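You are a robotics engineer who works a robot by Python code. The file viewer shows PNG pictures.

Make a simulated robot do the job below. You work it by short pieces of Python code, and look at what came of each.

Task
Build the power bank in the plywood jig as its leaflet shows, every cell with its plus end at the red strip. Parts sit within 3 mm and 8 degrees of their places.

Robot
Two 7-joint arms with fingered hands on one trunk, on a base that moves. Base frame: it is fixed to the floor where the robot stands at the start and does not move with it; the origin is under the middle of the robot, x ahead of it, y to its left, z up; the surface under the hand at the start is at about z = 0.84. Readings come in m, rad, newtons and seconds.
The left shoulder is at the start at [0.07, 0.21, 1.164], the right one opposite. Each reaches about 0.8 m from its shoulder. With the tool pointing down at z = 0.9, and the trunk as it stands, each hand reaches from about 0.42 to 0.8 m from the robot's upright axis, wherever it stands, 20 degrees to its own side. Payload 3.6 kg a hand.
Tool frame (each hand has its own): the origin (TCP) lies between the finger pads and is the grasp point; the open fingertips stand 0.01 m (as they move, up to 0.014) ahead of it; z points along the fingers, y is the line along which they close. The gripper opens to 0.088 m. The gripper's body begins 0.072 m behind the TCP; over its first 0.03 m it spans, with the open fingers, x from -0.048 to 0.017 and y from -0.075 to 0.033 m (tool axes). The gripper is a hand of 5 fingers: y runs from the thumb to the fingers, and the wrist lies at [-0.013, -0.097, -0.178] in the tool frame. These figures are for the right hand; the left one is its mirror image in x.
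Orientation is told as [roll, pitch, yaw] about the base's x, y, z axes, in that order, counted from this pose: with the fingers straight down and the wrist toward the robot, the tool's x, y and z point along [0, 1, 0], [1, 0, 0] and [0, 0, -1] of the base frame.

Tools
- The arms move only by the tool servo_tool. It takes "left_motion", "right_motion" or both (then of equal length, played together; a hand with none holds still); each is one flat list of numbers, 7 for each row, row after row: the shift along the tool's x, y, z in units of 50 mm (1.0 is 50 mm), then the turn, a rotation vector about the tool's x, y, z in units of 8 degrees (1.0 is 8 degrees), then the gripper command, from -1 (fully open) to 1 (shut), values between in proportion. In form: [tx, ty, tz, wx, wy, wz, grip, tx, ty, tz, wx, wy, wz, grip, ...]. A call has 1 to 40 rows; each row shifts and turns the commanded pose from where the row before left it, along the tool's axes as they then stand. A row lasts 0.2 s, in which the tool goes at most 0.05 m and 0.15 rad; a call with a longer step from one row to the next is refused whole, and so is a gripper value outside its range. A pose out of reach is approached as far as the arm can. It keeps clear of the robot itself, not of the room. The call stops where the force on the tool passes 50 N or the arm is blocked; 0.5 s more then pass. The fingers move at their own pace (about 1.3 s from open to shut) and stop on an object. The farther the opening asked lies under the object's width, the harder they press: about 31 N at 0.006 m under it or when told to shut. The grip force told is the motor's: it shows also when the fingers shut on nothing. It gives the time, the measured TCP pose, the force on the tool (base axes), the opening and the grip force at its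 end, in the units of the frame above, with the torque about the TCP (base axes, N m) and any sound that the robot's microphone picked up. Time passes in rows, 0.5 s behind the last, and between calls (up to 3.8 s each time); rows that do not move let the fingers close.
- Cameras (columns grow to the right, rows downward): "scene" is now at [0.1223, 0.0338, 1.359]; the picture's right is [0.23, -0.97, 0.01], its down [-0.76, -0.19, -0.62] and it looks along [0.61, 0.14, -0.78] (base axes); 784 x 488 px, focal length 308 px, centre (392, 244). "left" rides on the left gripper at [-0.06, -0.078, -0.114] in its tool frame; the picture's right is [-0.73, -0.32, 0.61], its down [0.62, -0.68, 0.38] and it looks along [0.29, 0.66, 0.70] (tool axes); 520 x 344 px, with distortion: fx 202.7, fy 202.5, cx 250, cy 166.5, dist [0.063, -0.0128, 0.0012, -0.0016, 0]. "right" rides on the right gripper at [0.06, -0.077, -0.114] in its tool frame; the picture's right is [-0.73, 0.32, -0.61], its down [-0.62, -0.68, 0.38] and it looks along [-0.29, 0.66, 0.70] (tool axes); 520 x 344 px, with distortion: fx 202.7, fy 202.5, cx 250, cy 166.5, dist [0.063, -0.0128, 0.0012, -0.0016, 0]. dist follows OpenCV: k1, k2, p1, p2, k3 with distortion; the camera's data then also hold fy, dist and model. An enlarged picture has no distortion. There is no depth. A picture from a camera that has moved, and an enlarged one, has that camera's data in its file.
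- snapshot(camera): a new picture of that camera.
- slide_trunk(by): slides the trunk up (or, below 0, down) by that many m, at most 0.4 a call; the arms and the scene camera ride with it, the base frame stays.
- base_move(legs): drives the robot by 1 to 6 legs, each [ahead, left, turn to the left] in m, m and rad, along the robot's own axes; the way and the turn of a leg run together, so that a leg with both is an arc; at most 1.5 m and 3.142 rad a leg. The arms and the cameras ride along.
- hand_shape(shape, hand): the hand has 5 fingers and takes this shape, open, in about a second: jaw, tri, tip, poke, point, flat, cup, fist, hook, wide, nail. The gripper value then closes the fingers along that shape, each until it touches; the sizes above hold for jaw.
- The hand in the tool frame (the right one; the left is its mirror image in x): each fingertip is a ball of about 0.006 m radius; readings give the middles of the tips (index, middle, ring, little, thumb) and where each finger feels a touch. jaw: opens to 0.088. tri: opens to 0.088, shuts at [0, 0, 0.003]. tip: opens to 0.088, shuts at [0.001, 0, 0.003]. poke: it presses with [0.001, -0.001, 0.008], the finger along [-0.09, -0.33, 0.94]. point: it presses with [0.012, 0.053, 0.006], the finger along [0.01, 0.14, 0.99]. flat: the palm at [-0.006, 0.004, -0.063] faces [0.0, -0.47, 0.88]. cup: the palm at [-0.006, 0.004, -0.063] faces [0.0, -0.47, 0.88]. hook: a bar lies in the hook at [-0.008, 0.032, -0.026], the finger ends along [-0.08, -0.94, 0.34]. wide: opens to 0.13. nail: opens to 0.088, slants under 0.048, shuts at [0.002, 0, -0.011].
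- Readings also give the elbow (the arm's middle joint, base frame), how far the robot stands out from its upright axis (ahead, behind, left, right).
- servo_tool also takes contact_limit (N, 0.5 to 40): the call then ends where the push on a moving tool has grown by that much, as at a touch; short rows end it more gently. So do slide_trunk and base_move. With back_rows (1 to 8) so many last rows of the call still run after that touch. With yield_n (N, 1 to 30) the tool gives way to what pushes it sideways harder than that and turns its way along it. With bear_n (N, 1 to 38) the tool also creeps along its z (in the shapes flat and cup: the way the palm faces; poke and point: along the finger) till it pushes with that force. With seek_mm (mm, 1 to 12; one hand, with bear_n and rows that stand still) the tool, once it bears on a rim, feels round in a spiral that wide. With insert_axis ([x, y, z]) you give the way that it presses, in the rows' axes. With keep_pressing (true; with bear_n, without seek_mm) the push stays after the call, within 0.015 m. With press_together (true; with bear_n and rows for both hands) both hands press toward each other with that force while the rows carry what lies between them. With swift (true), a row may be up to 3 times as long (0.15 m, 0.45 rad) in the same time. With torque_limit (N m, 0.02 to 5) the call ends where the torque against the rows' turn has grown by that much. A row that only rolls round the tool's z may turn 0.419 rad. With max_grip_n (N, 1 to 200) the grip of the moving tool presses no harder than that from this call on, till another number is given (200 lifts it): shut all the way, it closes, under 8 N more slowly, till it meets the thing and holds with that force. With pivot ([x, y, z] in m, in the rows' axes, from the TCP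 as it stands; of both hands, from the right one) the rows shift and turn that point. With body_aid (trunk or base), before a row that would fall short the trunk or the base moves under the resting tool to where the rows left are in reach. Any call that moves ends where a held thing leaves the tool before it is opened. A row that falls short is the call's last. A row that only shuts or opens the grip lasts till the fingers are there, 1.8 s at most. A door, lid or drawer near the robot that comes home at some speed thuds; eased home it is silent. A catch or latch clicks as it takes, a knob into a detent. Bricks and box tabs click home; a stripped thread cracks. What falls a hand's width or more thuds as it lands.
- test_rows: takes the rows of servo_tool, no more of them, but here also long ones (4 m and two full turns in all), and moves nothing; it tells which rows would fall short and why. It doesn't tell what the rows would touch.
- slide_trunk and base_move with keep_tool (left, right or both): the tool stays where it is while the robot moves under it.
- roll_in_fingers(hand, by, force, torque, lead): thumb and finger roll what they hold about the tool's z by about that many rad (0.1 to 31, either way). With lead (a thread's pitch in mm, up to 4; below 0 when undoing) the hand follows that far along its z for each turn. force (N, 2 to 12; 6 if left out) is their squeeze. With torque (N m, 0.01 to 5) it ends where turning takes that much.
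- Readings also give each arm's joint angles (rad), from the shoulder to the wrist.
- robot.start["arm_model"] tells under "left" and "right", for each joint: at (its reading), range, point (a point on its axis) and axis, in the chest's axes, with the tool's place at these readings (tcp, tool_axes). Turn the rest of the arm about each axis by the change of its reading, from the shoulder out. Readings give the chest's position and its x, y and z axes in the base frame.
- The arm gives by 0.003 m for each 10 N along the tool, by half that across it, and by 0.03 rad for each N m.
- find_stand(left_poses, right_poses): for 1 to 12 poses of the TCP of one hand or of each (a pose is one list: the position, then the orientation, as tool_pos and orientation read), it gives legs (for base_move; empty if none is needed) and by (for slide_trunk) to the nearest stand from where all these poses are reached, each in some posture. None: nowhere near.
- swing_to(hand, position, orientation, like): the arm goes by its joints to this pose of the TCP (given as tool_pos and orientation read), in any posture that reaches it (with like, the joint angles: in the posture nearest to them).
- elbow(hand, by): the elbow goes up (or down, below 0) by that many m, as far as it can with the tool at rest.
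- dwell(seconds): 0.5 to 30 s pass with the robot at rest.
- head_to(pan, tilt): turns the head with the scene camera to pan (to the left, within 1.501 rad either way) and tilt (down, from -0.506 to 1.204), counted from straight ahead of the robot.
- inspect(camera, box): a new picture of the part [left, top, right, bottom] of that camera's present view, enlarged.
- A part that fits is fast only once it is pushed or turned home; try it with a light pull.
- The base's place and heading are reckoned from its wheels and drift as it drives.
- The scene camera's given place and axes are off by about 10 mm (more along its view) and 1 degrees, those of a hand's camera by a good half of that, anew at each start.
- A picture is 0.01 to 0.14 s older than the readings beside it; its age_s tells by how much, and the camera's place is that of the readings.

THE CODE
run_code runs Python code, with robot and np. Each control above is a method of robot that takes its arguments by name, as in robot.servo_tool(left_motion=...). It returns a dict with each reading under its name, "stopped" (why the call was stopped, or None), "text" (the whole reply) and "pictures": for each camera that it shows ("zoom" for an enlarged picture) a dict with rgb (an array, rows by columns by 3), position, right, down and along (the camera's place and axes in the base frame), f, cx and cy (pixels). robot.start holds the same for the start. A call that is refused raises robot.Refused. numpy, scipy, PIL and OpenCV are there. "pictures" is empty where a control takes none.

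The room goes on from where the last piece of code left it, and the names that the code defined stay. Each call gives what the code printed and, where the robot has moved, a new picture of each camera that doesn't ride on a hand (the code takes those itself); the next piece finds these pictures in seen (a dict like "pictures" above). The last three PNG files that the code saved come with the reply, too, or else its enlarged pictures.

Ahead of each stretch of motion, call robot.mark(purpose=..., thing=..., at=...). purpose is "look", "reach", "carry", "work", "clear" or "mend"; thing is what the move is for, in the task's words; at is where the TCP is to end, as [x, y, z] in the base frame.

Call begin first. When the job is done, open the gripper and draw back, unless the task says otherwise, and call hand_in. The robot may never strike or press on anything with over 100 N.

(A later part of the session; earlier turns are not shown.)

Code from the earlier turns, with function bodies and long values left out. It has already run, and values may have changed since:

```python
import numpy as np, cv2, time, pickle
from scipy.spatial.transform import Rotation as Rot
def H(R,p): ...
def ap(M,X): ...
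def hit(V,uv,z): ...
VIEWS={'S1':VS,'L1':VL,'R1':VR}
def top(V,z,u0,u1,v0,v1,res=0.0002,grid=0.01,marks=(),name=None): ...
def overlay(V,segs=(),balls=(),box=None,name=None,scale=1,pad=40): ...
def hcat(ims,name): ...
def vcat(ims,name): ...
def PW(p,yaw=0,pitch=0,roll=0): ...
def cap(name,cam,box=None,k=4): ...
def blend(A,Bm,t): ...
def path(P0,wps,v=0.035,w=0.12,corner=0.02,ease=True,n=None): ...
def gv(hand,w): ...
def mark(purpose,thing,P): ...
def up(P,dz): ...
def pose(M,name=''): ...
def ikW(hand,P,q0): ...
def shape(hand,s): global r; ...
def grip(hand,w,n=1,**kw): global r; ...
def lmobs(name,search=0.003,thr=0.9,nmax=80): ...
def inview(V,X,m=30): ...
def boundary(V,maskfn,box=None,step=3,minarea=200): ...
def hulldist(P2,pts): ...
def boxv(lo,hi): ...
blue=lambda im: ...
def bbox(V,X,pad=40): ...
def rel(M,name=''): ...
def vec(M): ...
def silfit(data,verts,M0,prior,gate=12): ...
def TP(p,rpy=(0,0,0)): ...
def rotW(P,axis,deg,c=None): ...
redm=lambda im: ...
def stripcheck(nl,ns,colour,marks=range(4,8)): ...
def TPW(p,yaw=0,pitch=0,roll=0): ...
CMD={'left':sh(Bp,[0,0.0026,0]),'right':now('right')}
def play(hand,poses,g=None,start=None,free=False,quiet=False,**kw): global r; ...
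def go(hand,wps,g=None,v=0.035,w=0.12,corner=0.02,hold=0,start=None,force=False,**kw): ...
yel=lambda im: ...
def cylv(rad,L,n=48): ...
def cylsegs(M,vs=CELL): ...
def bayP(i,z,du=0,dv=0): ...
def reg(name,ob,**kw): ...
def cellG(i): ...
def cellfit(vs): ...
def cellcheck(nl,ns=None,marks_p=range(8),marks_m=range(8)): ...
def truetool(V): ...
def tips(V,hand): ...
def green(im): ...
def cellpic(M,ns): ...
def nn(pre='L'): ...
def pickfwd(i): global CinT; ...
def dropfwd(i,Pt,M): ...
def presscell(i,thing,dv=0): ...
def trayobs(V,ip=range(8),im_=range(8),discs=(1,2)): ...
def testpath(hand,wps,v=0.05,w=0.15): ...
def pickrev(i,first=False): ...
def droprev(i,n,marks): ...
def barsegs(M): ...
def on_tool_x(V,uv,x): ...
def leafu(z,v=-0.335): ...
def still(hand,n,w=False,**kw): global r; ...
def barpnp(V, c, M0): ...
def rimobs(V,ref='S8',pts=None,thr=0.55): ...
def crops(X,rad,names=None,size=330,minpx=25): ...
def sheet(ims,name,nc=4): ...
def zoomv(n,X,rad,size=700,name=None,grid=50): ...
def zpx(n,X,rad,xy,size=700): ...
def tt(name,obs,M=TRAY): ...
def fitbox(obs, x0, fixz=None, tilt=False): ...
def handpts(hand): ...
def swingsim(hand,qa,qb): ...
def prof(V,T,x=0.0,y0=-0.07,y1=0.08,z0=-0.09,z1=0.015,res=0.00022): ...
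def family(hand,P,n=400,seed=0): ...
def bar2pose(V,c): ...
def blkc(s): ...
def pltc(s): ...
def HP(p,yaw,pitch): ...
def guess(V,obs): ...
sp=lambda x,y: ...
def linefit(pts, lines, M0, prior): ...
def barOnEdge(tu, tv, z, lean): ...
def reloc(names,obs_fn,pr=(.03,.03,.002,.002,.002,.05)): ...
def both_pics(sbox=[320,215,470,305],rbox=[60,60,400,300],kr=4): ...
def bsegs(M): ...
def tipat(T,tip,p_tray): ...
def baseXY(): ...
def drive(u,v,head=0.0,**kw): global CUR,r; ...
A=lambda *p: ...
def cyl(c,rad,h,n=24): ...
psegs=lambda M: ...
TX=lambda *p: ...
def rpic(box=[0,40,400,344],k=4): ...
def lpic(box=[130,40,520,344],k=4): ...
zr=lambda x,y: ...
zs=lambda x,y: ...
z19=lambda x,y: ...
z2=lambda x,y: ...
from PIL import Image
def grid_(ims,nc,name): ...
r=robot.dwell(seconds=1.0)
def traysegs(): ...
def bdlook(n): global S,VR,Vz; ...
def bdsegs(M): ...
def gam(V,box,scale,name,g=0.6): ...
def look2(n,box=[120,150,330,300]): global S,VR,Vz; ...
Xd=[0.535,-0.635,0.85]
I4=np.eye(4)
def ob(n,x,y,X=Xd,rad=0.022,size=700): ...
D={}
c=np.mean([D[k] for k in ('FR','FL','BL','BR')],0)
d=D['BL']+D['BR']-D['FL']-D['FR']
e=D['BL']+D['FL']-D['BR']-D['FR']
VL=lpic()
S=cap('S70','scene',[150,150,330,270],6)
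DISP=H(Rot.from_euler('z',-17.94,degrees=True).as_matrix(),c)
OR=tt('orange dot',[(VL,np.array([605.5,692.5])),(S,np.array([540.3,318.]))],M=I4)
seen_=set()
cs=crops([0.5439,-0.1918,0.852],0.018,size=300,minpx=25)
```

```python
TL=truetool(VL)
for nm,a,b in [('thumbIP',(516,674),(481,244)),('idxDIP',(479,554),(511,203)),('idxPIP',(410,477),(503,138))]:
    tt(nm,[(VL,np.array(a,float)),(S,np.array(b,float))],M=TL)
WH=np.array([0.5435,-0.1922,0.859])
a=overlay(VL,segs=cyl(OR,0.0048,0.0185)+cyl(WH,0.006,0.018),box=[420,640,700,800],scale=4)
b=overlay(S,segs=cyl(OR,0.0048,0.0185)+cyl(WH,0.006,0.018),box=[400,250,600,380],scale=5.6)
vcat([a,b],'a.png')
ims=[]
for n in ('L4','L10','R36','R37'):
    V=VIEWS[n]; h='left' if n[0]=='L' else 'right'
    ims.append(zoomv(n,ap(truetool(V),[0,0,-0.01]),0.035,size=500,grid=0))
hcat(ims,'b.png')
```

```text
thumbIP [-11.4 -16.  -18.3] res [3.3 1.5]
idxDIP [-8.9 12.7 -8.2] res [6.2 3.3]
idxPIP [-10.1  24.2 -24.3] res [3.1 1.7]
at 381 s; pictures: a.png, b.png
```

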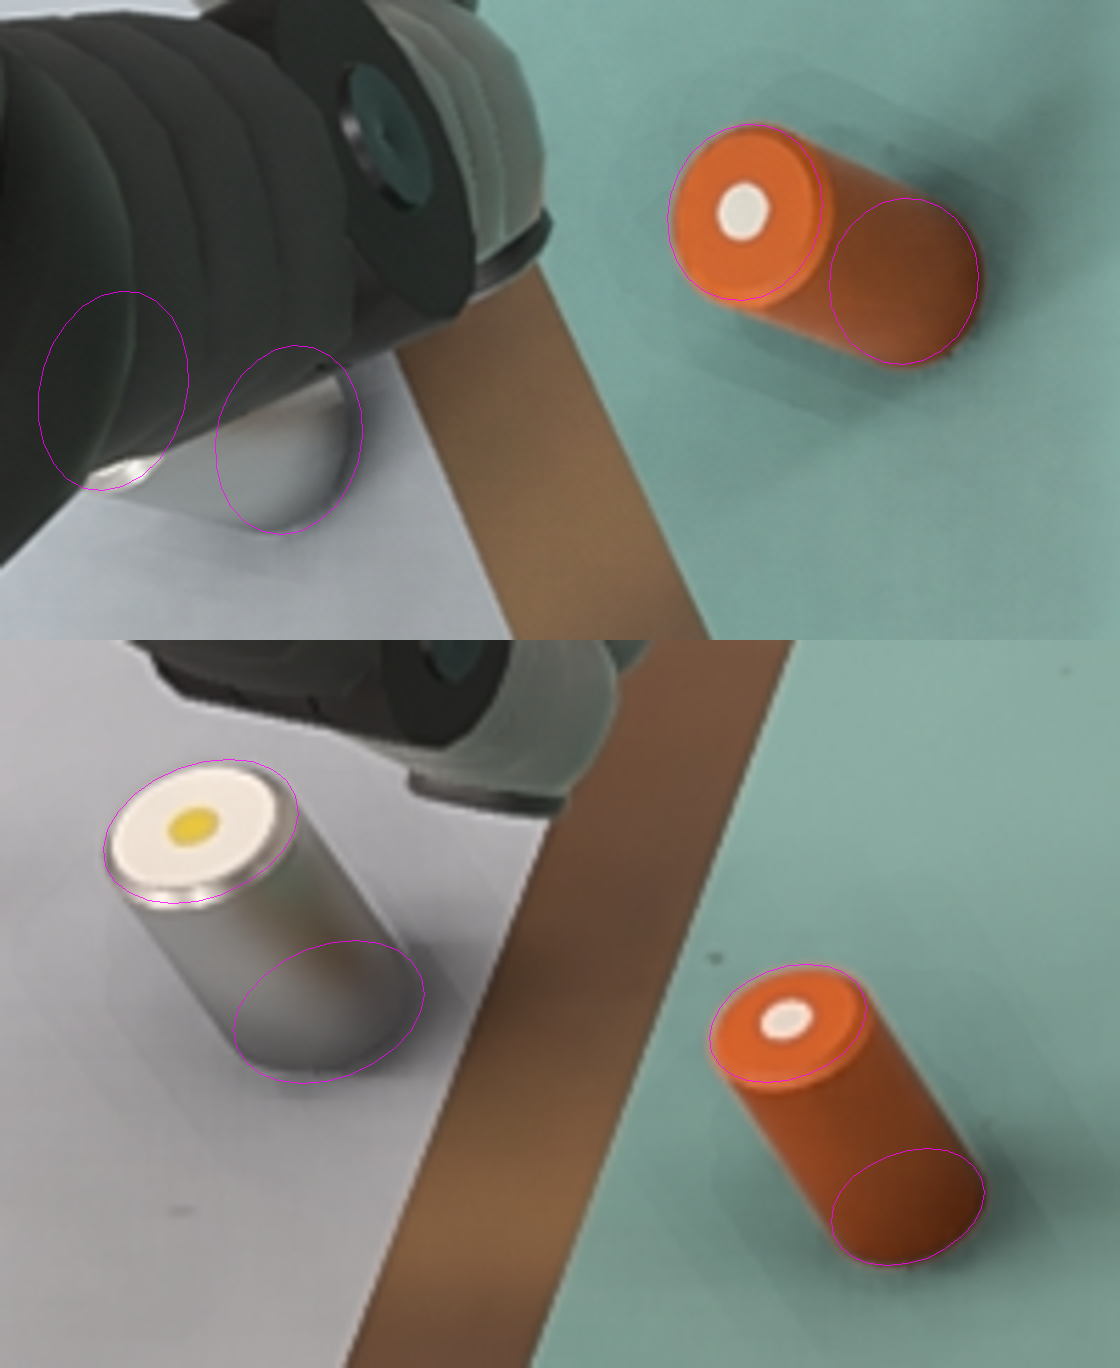

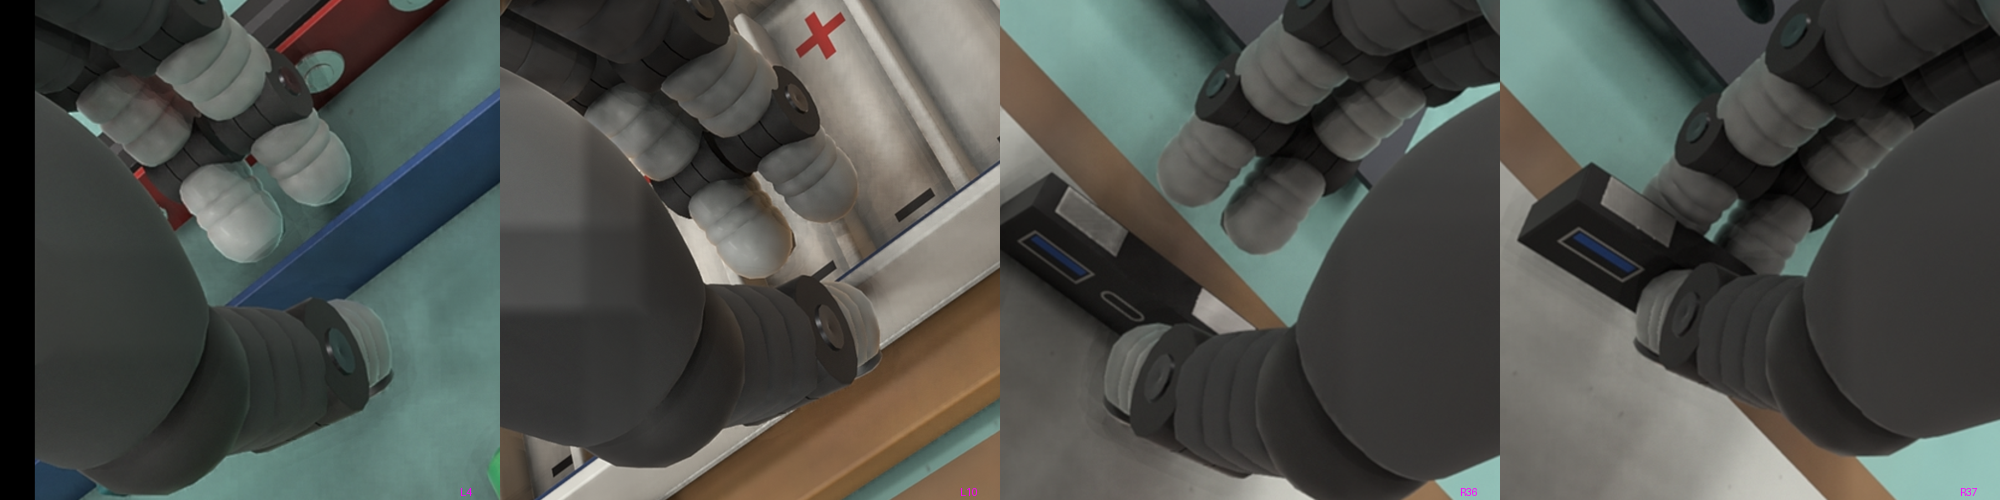

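```python
def sdbox(P,lo,hi):
    lo=np.array(lo,float);hi=np.array(hi,float); q=np.maximum(lo-P,P-hi); return np.linalg.norm(np.maximum(q,0),axis=-1)+np.minimum(q.max(-1),0)
WALLS=[([-39.7,-110.6,0],[-37.6,110,22.4]),([37.6,-110.6,0],[39.7,110,22.4]),([-38,-71.2,0],[38,60,22.4]),([-23,-110.6,0],[23,-103.9,22.2]),([-39,-110.6,0],[39,-108.5,22.4])]
def sdcyl(P,c,rad,top):
    d=np.stack([np.linalg.norm(P[...,:2]-np.array(c),axis=-1)-rad,P[...,2]-top],-1); return np.linalg.norm(np.maximum(d,0),axis=-1)+np.minimum(d.max(-1),0)
def fingermodel(rad):
    # points (tool mm, origin on the cylinder axis at the fingers' contact height) with radii
    pts=[]
    for (x,y,z,sg,lean,R,nw) in [(7.2,np.sqrt((rad+4.3)**2-7.2**2),0,1,33,6,4),(-7.2,np.sqrt((rad+4.3)**2-7.2**2),0,1,33,6,4),(0,-(rad+4.3),-1,-1,28,6.5,5)]:
        a=np.radians(lean); ax=np.array([0,sg*np.sin(a),-np.cos(a)]); no=np.array([0,sg*np.cos(a),np.sin(a)]); c=np.array([x,y,z])
        for t in np.linspace(0,25,26): pts.append([*(c+ax*t),R+(1 if t>10 else 0)])
        for t in np.linspace(-4.7,8,12):
            for w_ in np.linspace(-nw,nw,5): pts.append([*(c+ax*t+no*(R-0.3)+[w_,0,0]),0.6])
    return np.array(pts)
def lowest(c,rad,yaw,others=()):
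    fm=fingermodel(rad); R=PW([0,0,0],yaw)[:3,:3]; P=fm[:,:3]@R.T
    for z in np.arange(32,19,-0.1):
        Q=P+[c[0],c[1],z]; d=min([ (sdbox(Q,*w)-fm[:,3]).min() for w in WALLS]+[(sdcyl(Q,*o)-fm[:,3]).min() for o in others])
        if d<0: return round(z,1)
    return 19
cw=(-23,-87.4); co=(-6.1,-87.4)
qL=np.array(r['left_joint angles'])
for yaw in range(-180,91,15):
    q,m=ikW('left',TPW([-23,-87.4,30],yaw),qL); q2,m2=ikW('left',PW(WH,yaw),qL)
    print(yaw,'white',lowest(cw,6,yaw),lowest(cw,6,yaw,[(co,4.8,25.3)]),'orange',lowest(co,4.8,yaw),lowest(co,4.8,yaw,[(cw,6,25.0)]),'| ik',np.round(m,2),np.round(q,2),'| pick',np.round(m2,2))
print([j['range'] for j in robot.start['arm_model']['left']['joints']] if 'joints' in robot.start['arm_model']['left'] else robot.start['arm_model']['left'])
```

```text
-180 white 22.2 31.9 orange 19 26.7 | ik 0.16 [ 1.75  0.49 -2.25  1.83  2.22 -1.25 -2.18] | pick -0.61
-165 white 26.1 31.9 orange 19 28.7 | ik 0.2 [ 1.67  0.61 -2.15  1.85  2.19 -1.21 -1.98] | pick -0.56
-150 white 29.0 31.9 orange 21.9 31.6 | ik 0.26 [ 1.58  0.74 -2.02  1.89  2.13 -1.16 -1.76] | pick -0.51
-135 white 30.0 30.0 orange 23.8 32.0 | ik 0.33 [ 1.47  0.85 -1.9   1.95  2.04 -1.08 -1.52] | pick -0.45
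-120 white 30.0 30.0 orange 22.9 32.0 | ik 0.44 [ 1.4   0.94 -1.83  2.02  1.95 -0.97 -1.28] | pick -0.36
-105 white 25.9 25.9 orange 23.8 32.0 | ik 0.41 [ 1.39  1.02 -1.83  2.11  1.83 -0.82 -1.01] | pick -0.24
-90 white 24.7 24.7 orange 22.4 28.0 | ik 0.32 [ 1.39  1.08 -1.86  2.19  1.61 -0.69 -0.65] | pick -0.11
-75 white 25.9 28.8 orange 23.8 23.8 | ik 0.23 [ 1.36  1.13 -1.86  2.28  1.27 -0.62 -0.17] | pick 0.19
-60 white 25.6 32.0 orange 22.9 22.9 | ik 0.15 [ 1.3   1.15 -1.84  2.37  0.89 -0.67  0.35] | pick 0.41
-45 white 26.7 32.0 orange 23.8 25.6 | ik 0.07 [ 1.25  1.14 -1.83  2.44  0.58 -0.82  0.8 ] | pick 0.64
-30 white 28.9 32.0 orange 21.9 31.6 | ik 0.02 [ 1.23  1.09 -1.84  2.49  0.4  -1.03  1.17] | pick 0.85
-15 white 29.0 30.0 orange 19 31.6 | ik -0.03 [ 1.34  0.97 -1.99  2.51  0.31 -1.26  1.55] | pick 0.78
0 white 27.7 27.8 orange 19 31.6 | ik -0.03 [ 1.72  0.66 -2.39  2.51  0.38 -1.38  2.16] | pick 0.8
15 white 29.0 30.0 orange 19 31.6 | ik 0.02 [ 1.9   0.32 -2.55  2.5   0.6  -1.37  2.67] | pick 0.63
30 white 28.9 32.0 orange 23.1 31.6 | ik 0.03 [ 1.95  0.17 -2.53  2.44  0.85 -1.35  2.92] | pick 0.44
45 white 27.1 32.0 orange 24.8 25.6 | ik -0.04 [ 1.9   0.17 -2.44  2.37  1.06 -1.41  3.  ] | pick 0.29
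60 white 26.1 32.0 orange 23.7 23.7 | ik -0.16 [ 1.88  0.17 -2.38  2.29  1.26 -1.41  3.  ] | pick 0.2
75 white 25.4 28.8 orange 22.7 22.7 | ik -0.27 [ 1.95  0.07 -2.44  2.2   1.5  -1.32  3.  ] | pick 0.15
90 white 23.7 23.7 orange 21.6 28.0 | ik -0.45 [ 2.28 -0.4  -2.57  2.13  2.13 -0.72  3.  ] | pick 0.11
{'at': [-0.25133, 2.22372, 0.57072, 2.05163, 1.75755, -1.03009, 0.87144], 'range': [[-1.15192, 2.96706], [-0.40143, 2.56563], [-2.56563, 2.56563], [0.03491, 2.51327], [-2.86234, 2.86234], [-1.41372, 1.41372], [-3.00197, 3.00197]], 'point': [[0.0787, 0.1304, -0.0004], [0.0787, 0.1983, 0.0003], [0.093, 0.2709, 0.0551], [0.1533, 0.4305, 0.1887], [0.2393, 0.3852, 0.1972], [0.3872, 0.255, 0.1771], [0.4197, 0.2557, 0.1327]], 'axis': [[-0.0001, -0.9999, -0.0103], [0.9667, 0.0026, -0.2559], [-0.1555, -0.7883, -0.5954], [0.3512, 0.5192, -0.7792], [-0.7467, 0.6574, 0.1015], [-0.6203, -0.633, -0.4632], [-0.5903, -0.0121, 0.8071]], 'slides': [False, False, False, False, False, False, False], 'tcp': [0.4815, 0.2452, -0.0023], 'tool_axes': [[0.004, 0.9998, 0.0179], [0.9999, -0.0038, -0.0144], [-0.0143, 0.018, -0.9997]]}
at 381 s; pictures: none, as the robot has not moved
```

```python
a=top(VIEWS['S56'],0.855,0.49,0.59,-0.74,-0.56,res=0.00015)
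a.save('e1.png')
zoomv('R108',[0.535,-0.66,0.86],0.06,size=900,name='e2.png',grid=0)
zoomv('S56',[0.535,-0.66,0.86],0.07,size=900,name='e3.png',grid=0)
```

```text
at 381 s; pictures: e1.png, e2.png, e3.png
```

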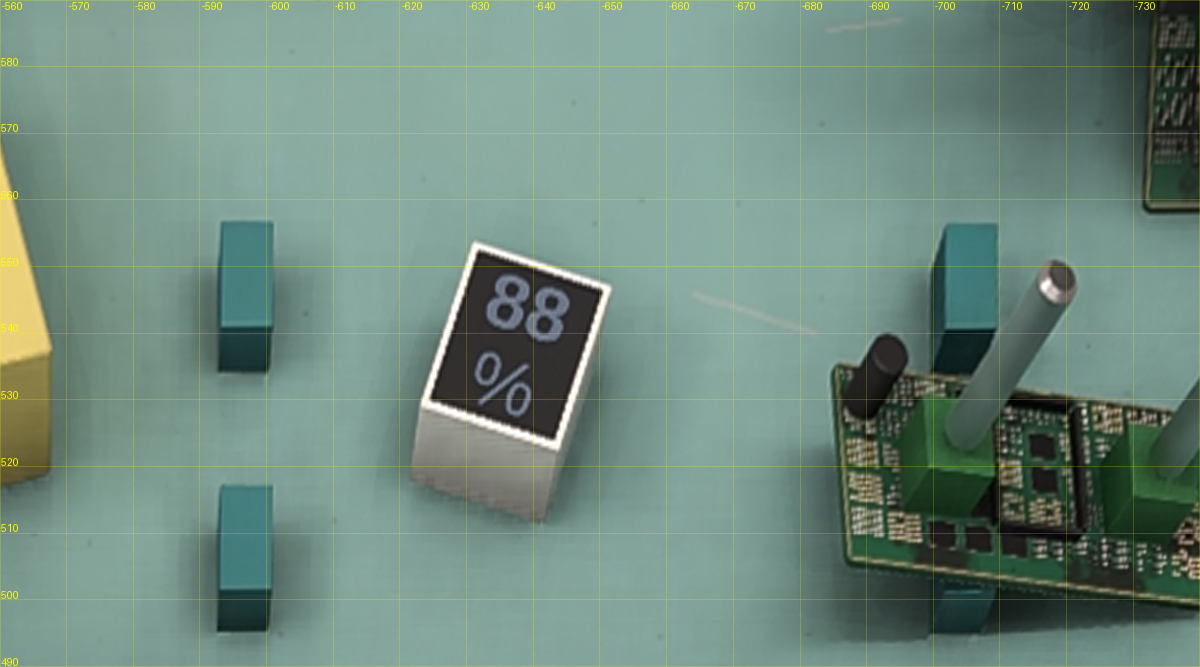

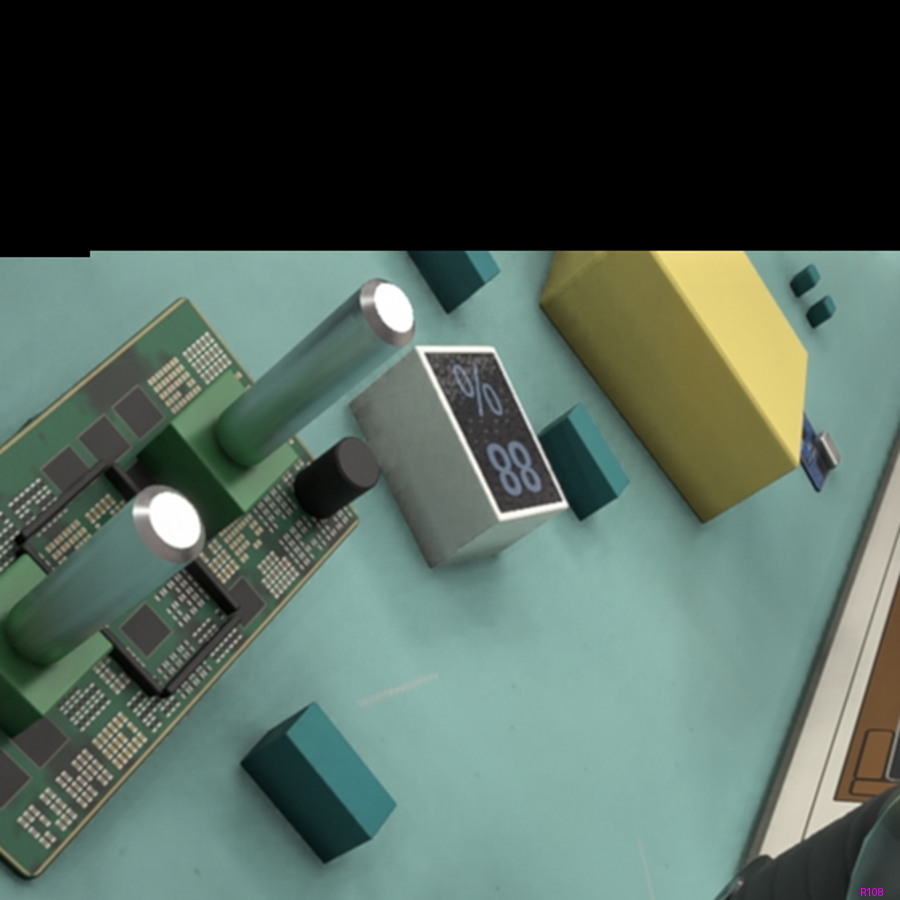

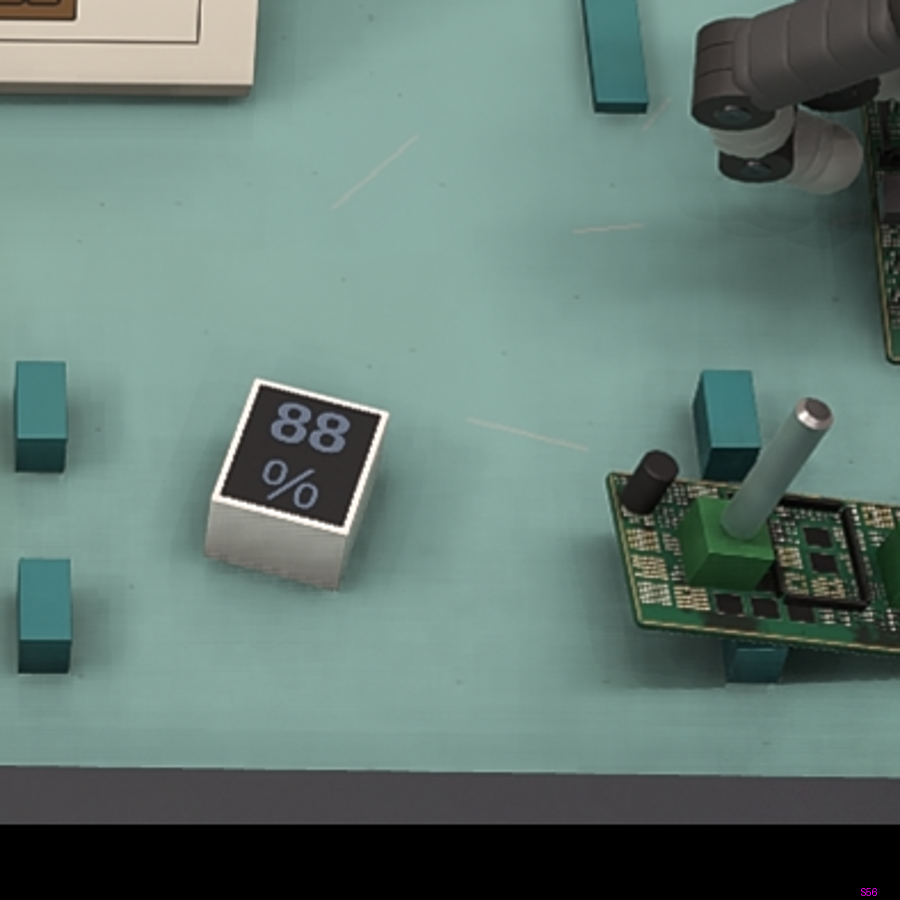

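```python
Xc_=[0.535,-0.66,0.86]
for nm,a,b in [('cap',(659,467),(357,463)),('shaft',(814,412),(395,308)),('stand',(16,439),(539,438))]:
    tt(nm,[zpx('S56',Xc_,0.07,a,900),zpx('R108',Xc_,0.06,b,900)],M=I4)
GD=PW(DISP[:3,3]+[0,0,-0.0095],90-17.94)
HD=up(GD,0.06); print(HD[:3,3])
P0=CMD['right']; wps=[up(P0,0.04),H(blend(P0,HD,0.3)[:3,:3],[0.40,-0.50,0.915]),HD]
print(testpath('right',wps))
q=np.array(r['right_joint angles'])
for P in wps+[GD]:
    q,m=ikW('right',P,q); print(np.round(q,2),round(m,2))
```

```text
cap [ 528.1 -690.4  865.6] res [0.7 1.4]
shaft [ 519.5 -708.2  889.2] res [0.9 2.3]
stand [ 548.5 -594.2  841.8] res [7.2 9.1]
[ 0.5381 -0.6374  0.9058]
7 every row is in reach
True
[ 1.26  0.25 -1.59  1.85  1.2  -0.93  0.07] 0.49
[ 1.3   0.44 -1.58  1.84  1.32 -0.88 -0.05] 0.53
[ 1.3   0.63 -1.51  1.48  1.65 -0.87 -0.5 ] 0.54
[ 1.19  0.59 -1.51  1.38  1.62 -0.79 -0.59] 0.62
at 381 s; pictures: scene
```

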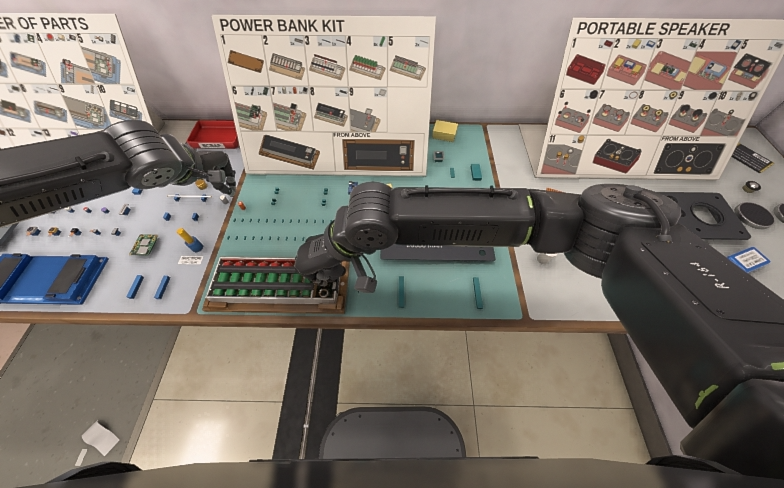

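```python
mark('reach','display',GD)
go('right',wps,v=0.035,w=0.1,corner=0.02)
shape('right','nail')
VR=rpic()
S=cap('S71','scene',[190,170,520,335],6); reg('S71',lmobs('S71')+trayobs(S,(),(),(1,2)))
S2=cap('S71z','scene',[290,245,370,320],6); S2['dx']=S['dx'].copy()
BSEAT=TP([-0.3,-87.4,7.4])
overlay(S2,segs=traysegs()+bdsegs(BSEAT),box=[60,40,420,400],scale=3,name='a.png')
```

```text
right at [ 538.1 -633.8  904.8] rpy [ 0.1  0.1 72.1] w 0.1 f 0.0 F [0.1 0.1 0.7] err [-0.   3.5 -1.1] mm [-0.08  0.11  0.05] deg | stopped: None
    right joints allow a turn about the tool's z of: [2.793, -0.873]
nail 0.0773 [[-0.0005, 0.0484, 0.0019], [-0.0076, -0.0028, -0.0396], [-0.021, -0.0056, -0.0457], [-0.0311, -0.0068, -0.051], [0.0003, -0.0476, 0.0018]]
reg R117 46 mrad med 0.41 max 4.83 dx [ 0.   1.4 -0.1 -0.9  2.3 -0.8]
R117
reg S71 27 mrad med 0.20 max 0.93 dx [ 0.3 -0.   0.2 -0.6  0.5 -0.7]
at 385 s; pictures: scene, a.png
```

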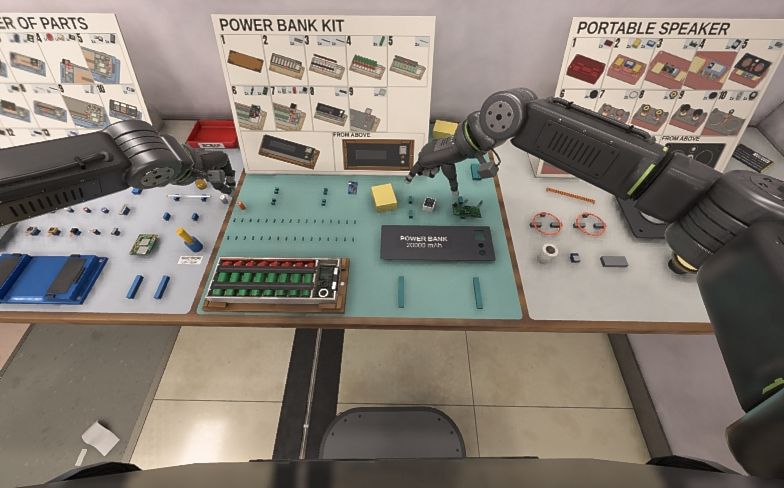

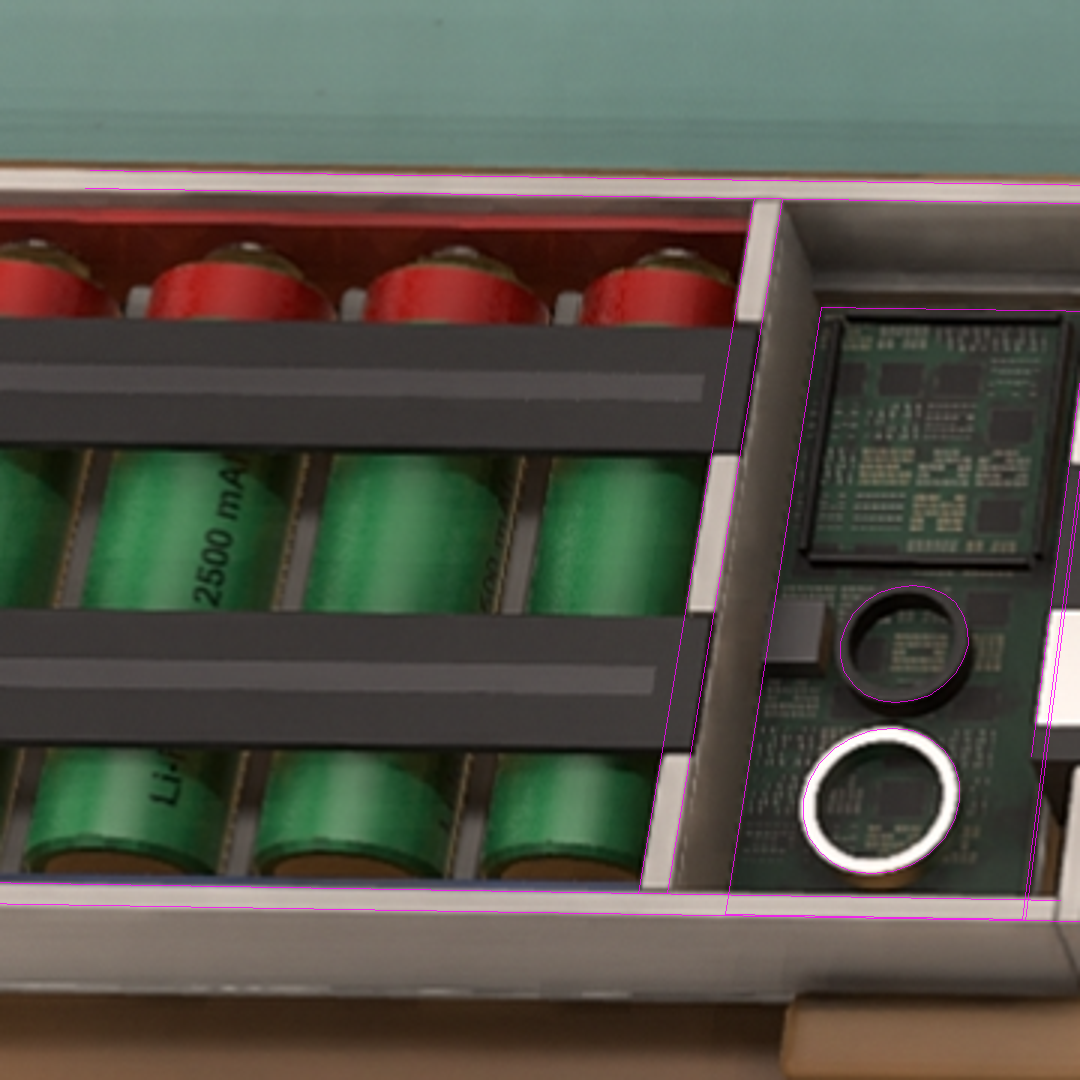

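```python
def cylgrasp(topc,yaw,depth=0.0032,yoff=0.0015):
    P=PW(topc,yaw); return P@H(np.eye(3),[0,-yoff,depth-0.003])
GW=cylgrasp(WH,-55)
CMD['left']=truetool(VL)
mark('reach','white cylinder',GW)
shape('left','tri')
wps=[H(blend(CMD['left'],GW,0.75)[:3,:3],GW[:3,3]+[0,-0.003,0.036]),up(GW,0.014)]
ps=path(CMD['left'],wps,0.02,0.12,0.015); print(len(ps))
g=np.linspace(-1,gv('left',0.022),len(ps)-1).tolist(); g+=[g[-1]]
play('left',ps,g=g,max_grip_n=6)
VL=lpic(); TL=truetool(VL); pose(np.linalg.inv(GW)@TL,'tool in goal')
print(np.round((tips(VL,'left')-WH)*1000,1))
S=cap('S72','scene',[150,150,330,270],6); reg('S72',lmobs('S72')+trayobs(S,(),(),(1,2)))
tb=[(t,0.006) for t in tips(VL,'left')[[0,1,4]]]
a=overlay(VL,segs=cyl(WH,0.006,0.018),balls=tb,scale=3,name='a.png')
b=overlay(S,segs=cyl(WH,0.006,0.018),balls=tb,scale=5,name='b.png')
```

```text
tri 0.0783 [[-0.0065, 0.0423, 0.0045], [0.0079, 0.0431, 0.0028], [0.0209, -0.0052, -0.0499], [0.03, -0.006, -0.0538], [0.0, -0.0478, 0.0022]]
10
left at [ 542.5 -191.8  872.7] rpy [ -0.1  -0.2 -55.1] w 20.6 f 0.1 F [ 0.5 -0.7  1. ] err [-0.2 -0.9 -0.1] mm [-0.24  0.   -0.09] deg | stopped: None
    left joints allow a turn about the tool's z of: [0.524, -0.524]
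reg L118 51 mrad med 1.25 max 13.80 dx [-1.  -0.5  1.2 -1.   0.2 -0.4]
L118
tool in goal [ -0.3   2.2 -13.9] rpy [ 0.03 -0.15 -0.02]
[[  3.2 -18.5   9.8]
 [ 15.2 -10.9  10.5]
 [ 14.3  15.6  59.5]
 [ 22.   23.   64.9]
 [ -9.5  14.   10.6]]
reg S72 23 mrad med 0.19 max 1.61 dx [ 0.4  0.1  0.5 -0.4  0.  -0.5]
at 398 s; pictures: scene, a.png, b.png
```

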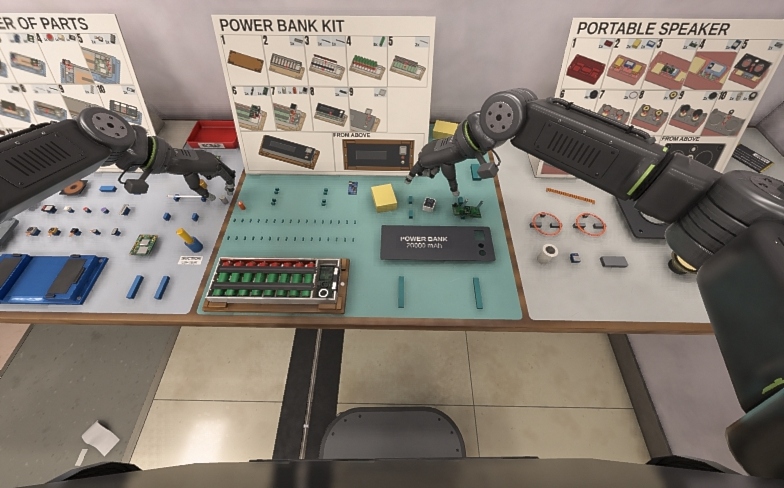

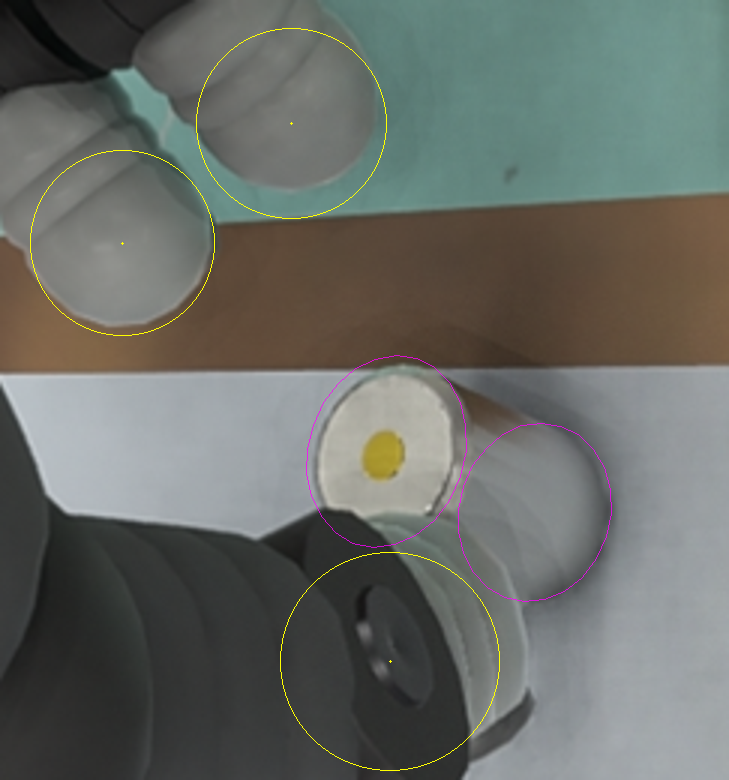

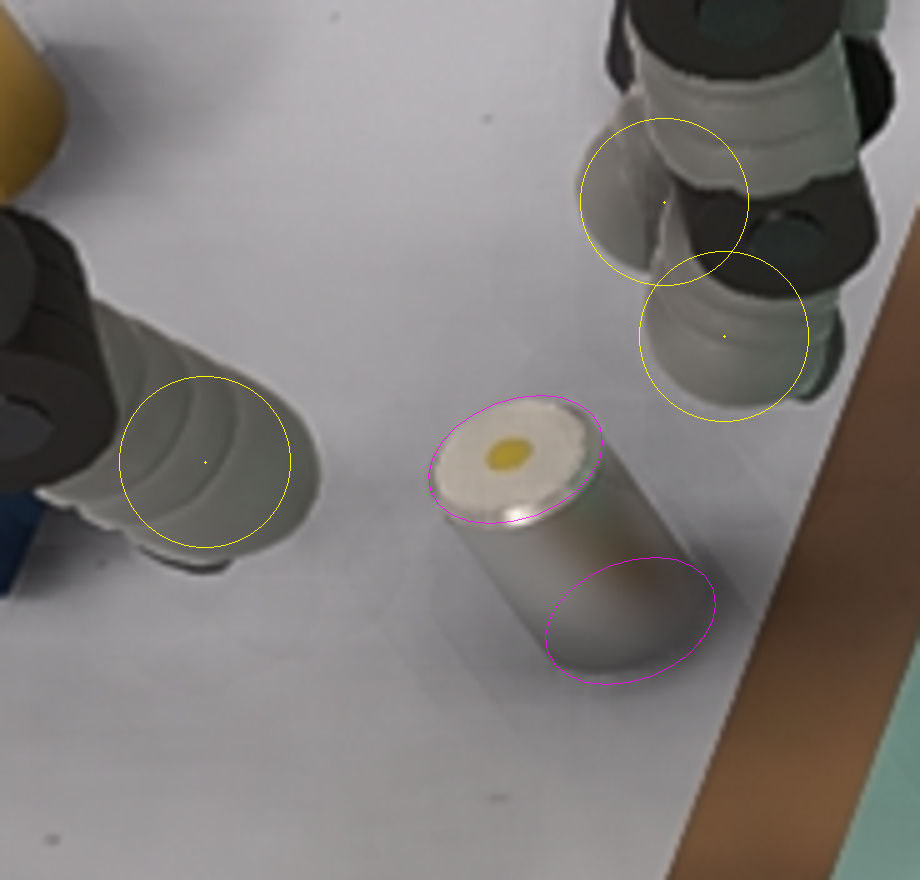

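```python
CMD['left']=TL.copy()
go('left',[up(GW,0.004),GW],v=0.006,corner=0.002,contact_limit=3)
VL=lpic(); TL=truetool(VL); pose(np.linalg.inv(GW)@TL,'tool in goal')
print(np.round((tips(VL,'left')-WH)*1000,1)[[0,1,4]]); print(np.round(ap(np.linalg.inv(TL),WH)*1000,1))
S=cap('S73','scene',[150,150,330,270],6); reg('S73',lmobs('S73')+trayobs(S,(),(),(1,2)))
tb=[(t,0.006) for t in tips(VL,'left')[[0,1,4]]]
a=overlay(VL,segs=cyl(WH,0.006,0.018),balls=tb,scale=3,name='a.png')
b=overlay(S,segs=cyl(WH,0.006,0.018),balls=tb,scale=5,name='b.png')
```

```text
left at [ 542.9 -189.6  858.8] rpy [  0.4   0.1 -55. ] w 20.6 f 0.1 F [-0.1  0.4 -0.4] err [0.3 1.4 0. ] mm [ 0.32 -0.3   0.02] deg | stopped: None
    left joints allow a turn about the tool's z of: [0.524, -0.524]
reg L119 37 mrad med 1.53 max 16.44 dx [-0.7 -0.7 -0.3 -0.2  0.7  1.6]
L119
tool in goal [ 1.4 -0.3  0. ] rpy [0.05 0.47 0.07]
[[  3.2 -15.4  -4.2]
 [ 15.2  -7.9  -3.4]
 [ -9.5  17.   -3.3]]
[-1.4  1.8 -0.2]
reg S73 21 mrad med 0.12 max 1.57 dx [ 0.3  0.1  0.5 -0.4  0.2 -0.3]
at 410 s; pictures: scene, a.png, b.png
```

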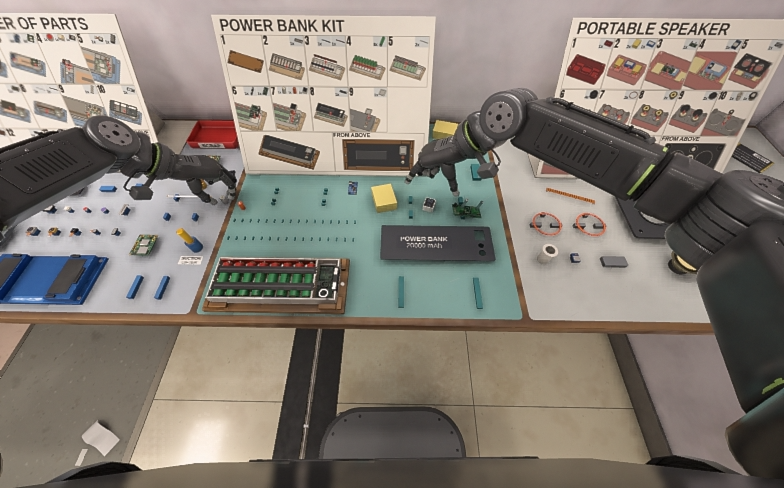

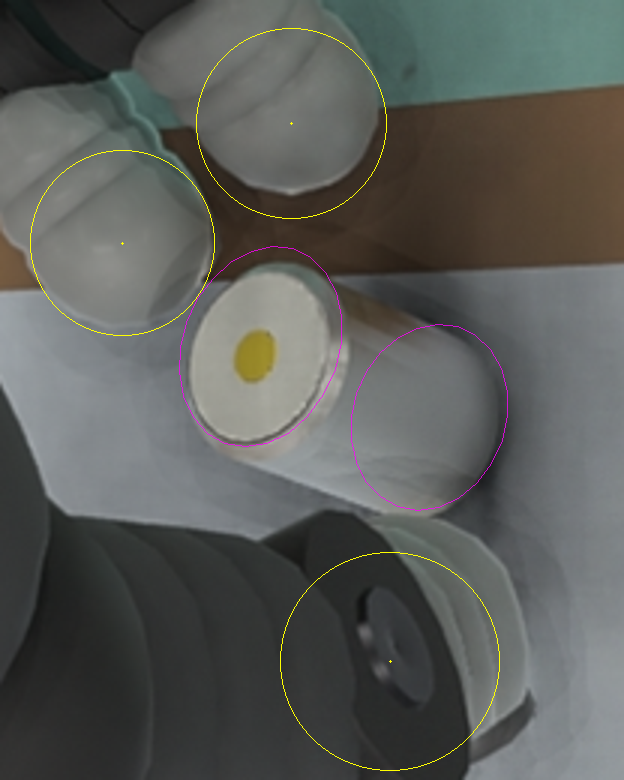

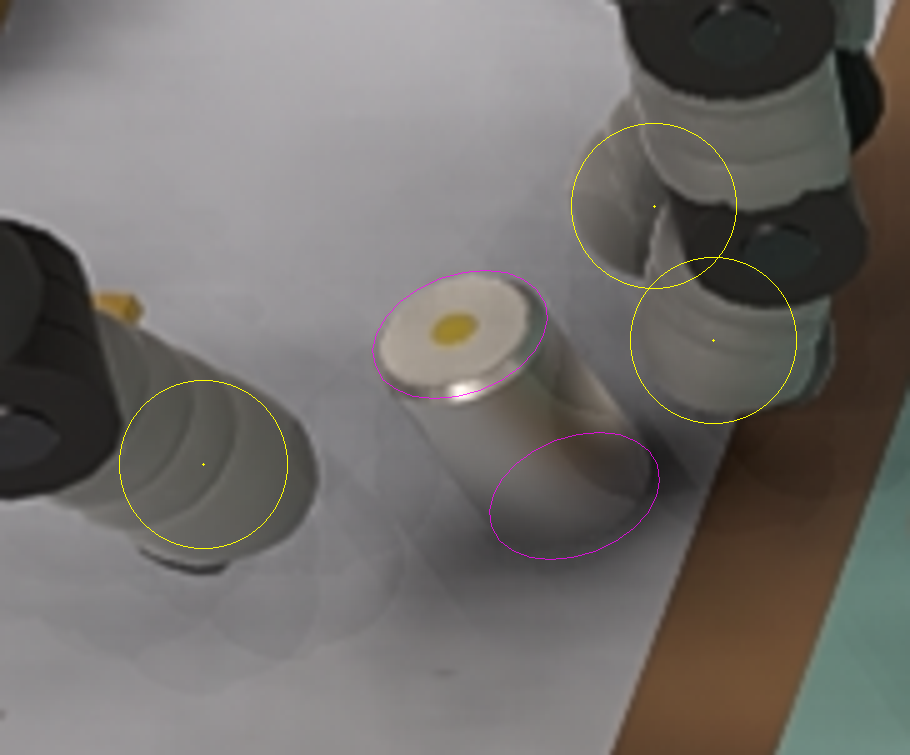

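```python
P=CMD['left']@H(np.eye(3),[-0.0011,0.0005,-0.0002])
play('left',[P,P,P],g=[gv('left',0.018),gv('left',0.015),gv('left',0.013)],max_grip_n=6)
VL=lpic(); TL=truetool(VL); pose(np.linalg.inv(GW)@TL,'tool in goal')
print(np.round(np.array(r['left_fingertips'])*1000,1)[[0,1,4]]); print(np.round(ap(np.linalg.inv(TL),WH)*1000,1))
S=cap('S74','scene',[200,175,260,225],6); S['dx']=VIEWS['S73']['dx'].copy()
tb=[(t,0.006) for t in tips(VL,'left')[[0,1,4]]]
a=overlay(VL,segs=cyl(WH,0.006,0.018),balls=tb,scale=3,name='a.png')
b=overlay(S,segs=cyl(WH,0.006,0.018),balls=tb,scale=5,name='b.png')
```

```text
left at [ 540.8 -190.5  858.9] rpy [  0.4   0.1 -55. ] w 13.2 f 0.0 F [ 0.2 -0.8  1.1] err [-1.2  1.5 -0.1] mm [ 0.32 -0.3   0.02] deg | stopped: None
    left joints allow a turn about the tool's z of: [0.524, -0.524]
reg L120 36 mrad med 1.66 max 15.74 dx [-0.4  0.4  1.3 -1.2  1.2  1. ]
L120
tool in goal [0.  0.1 0.1] rpy [0.09 0.46 0.06]
[[ -7.5  10.9   2.9]
 [  6.8  11.7   3.2]
 [ -0.2 -11.8   1.6]]
[-0.   1.4 -0.3]
at 421 s; pictures: scene, a.png, b.png
```

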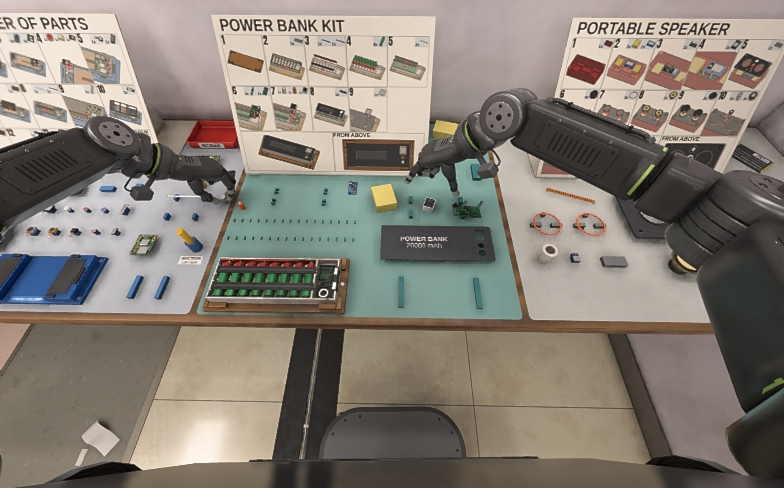

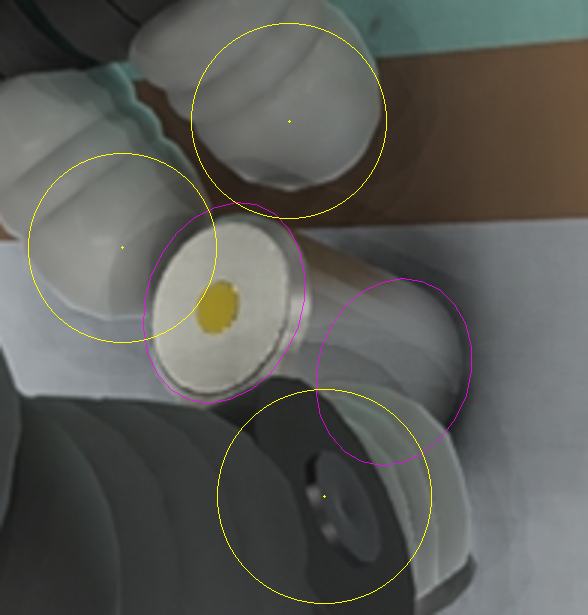

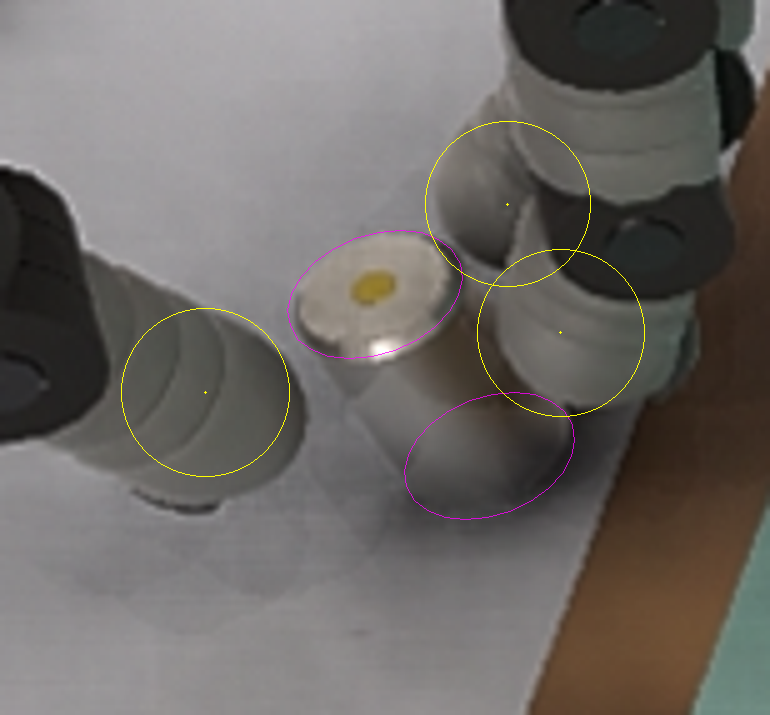

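```python
grip('left',None,1,max_grip_n=6)
GW0=CMD['left'].copy()
mark('carry','white cylinder',TPW([-23,-86,28],-90))
go('left',[up(GW0,0.012)],v=0.006)
print(np.round(np.array(r['left_fingertips'])*1000,1)[[0,1,4]])
VL=lpic(); TL=truetool(VL); pose(np.linalg.inv(GW)@TL,'tool in goal')
S=cap('S75','scene',[200,170,260,220],6); S['dx']=VIEWS['S73']['dx'].copy()
def cylT(T,ctop,rad,h,tilt=(0,0)):
    M=T@H(Rot.from_euler('xy',tilt,degrees=True).as_matrix(),np.array(ctop)/1000)
    return [ap(M,c) for c in cyl([0,0,h],rad,h)]
tb=[(t,0.006) for t in tips(VL,'left')[[0,1,4]]]
sg=cylT(TL,[0,1.2,-0.3],0.006,0.018)
a=overlay(VL,segs=sg,balls=tb,scale=3,name='a.png')
b=overlay(S,segs=sg,balls=tb,scale=5,name='b.png')
```

```text
left at [ 540.8 -190.5  858.9] rpy [  0.4   0.1 -55. ] w 4.4 f 4.7 F [-0.6  0.6 -0.6] | stopped: None
    left_touch: [[-0.004, 0.0039, 0.0027], [0.006, 0.0057, 0.0031], -, -, [-0.0001, -0.0036, 0.003]]
    left joints allow a turn about the tool's z of: [0.524, -0.524]
    tips [[-7.2, 5.0, 3.2], [6.9, 10.5, 4.5], [20.9, -5.9, -48.5], [31.7, -6.5, -52.5], [-0.4, -8.6, 2.0]]
left at [ 541.8 -191.4  871.9] rpy [  0.4   0.1 -55. ] w 2.3 f 6.1 F [ 0.6  0.4 -0.7] err [-0.2  0.6  0.9] mm [ 0.32 -0.3   0.02] deg | stopped: None
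    left_touch: [[-0.0042, 0.0033, 0.0029], [0.004, 0.0061, 0.0027], -, -, [0.0017, -0.0039, 0.0031]]
    left joints allow a turn about the tool's z of: [0.524, -0.524]
[[-6.6  5.5  2.8]
 [ 7.   9.   3.7]
 [-0.5 -8.6  3.2]]
reg L121 20 mrad med 0.58 max 10.27 dx [-1.7  0.2  0.7 -0.3 -2.2  0.4]
L121
tool in goal [ -0.3   1.  -12.7] rpy [0.09 0.51 0.01]
at 434 s; pictures: scene, a.png, b.png
```

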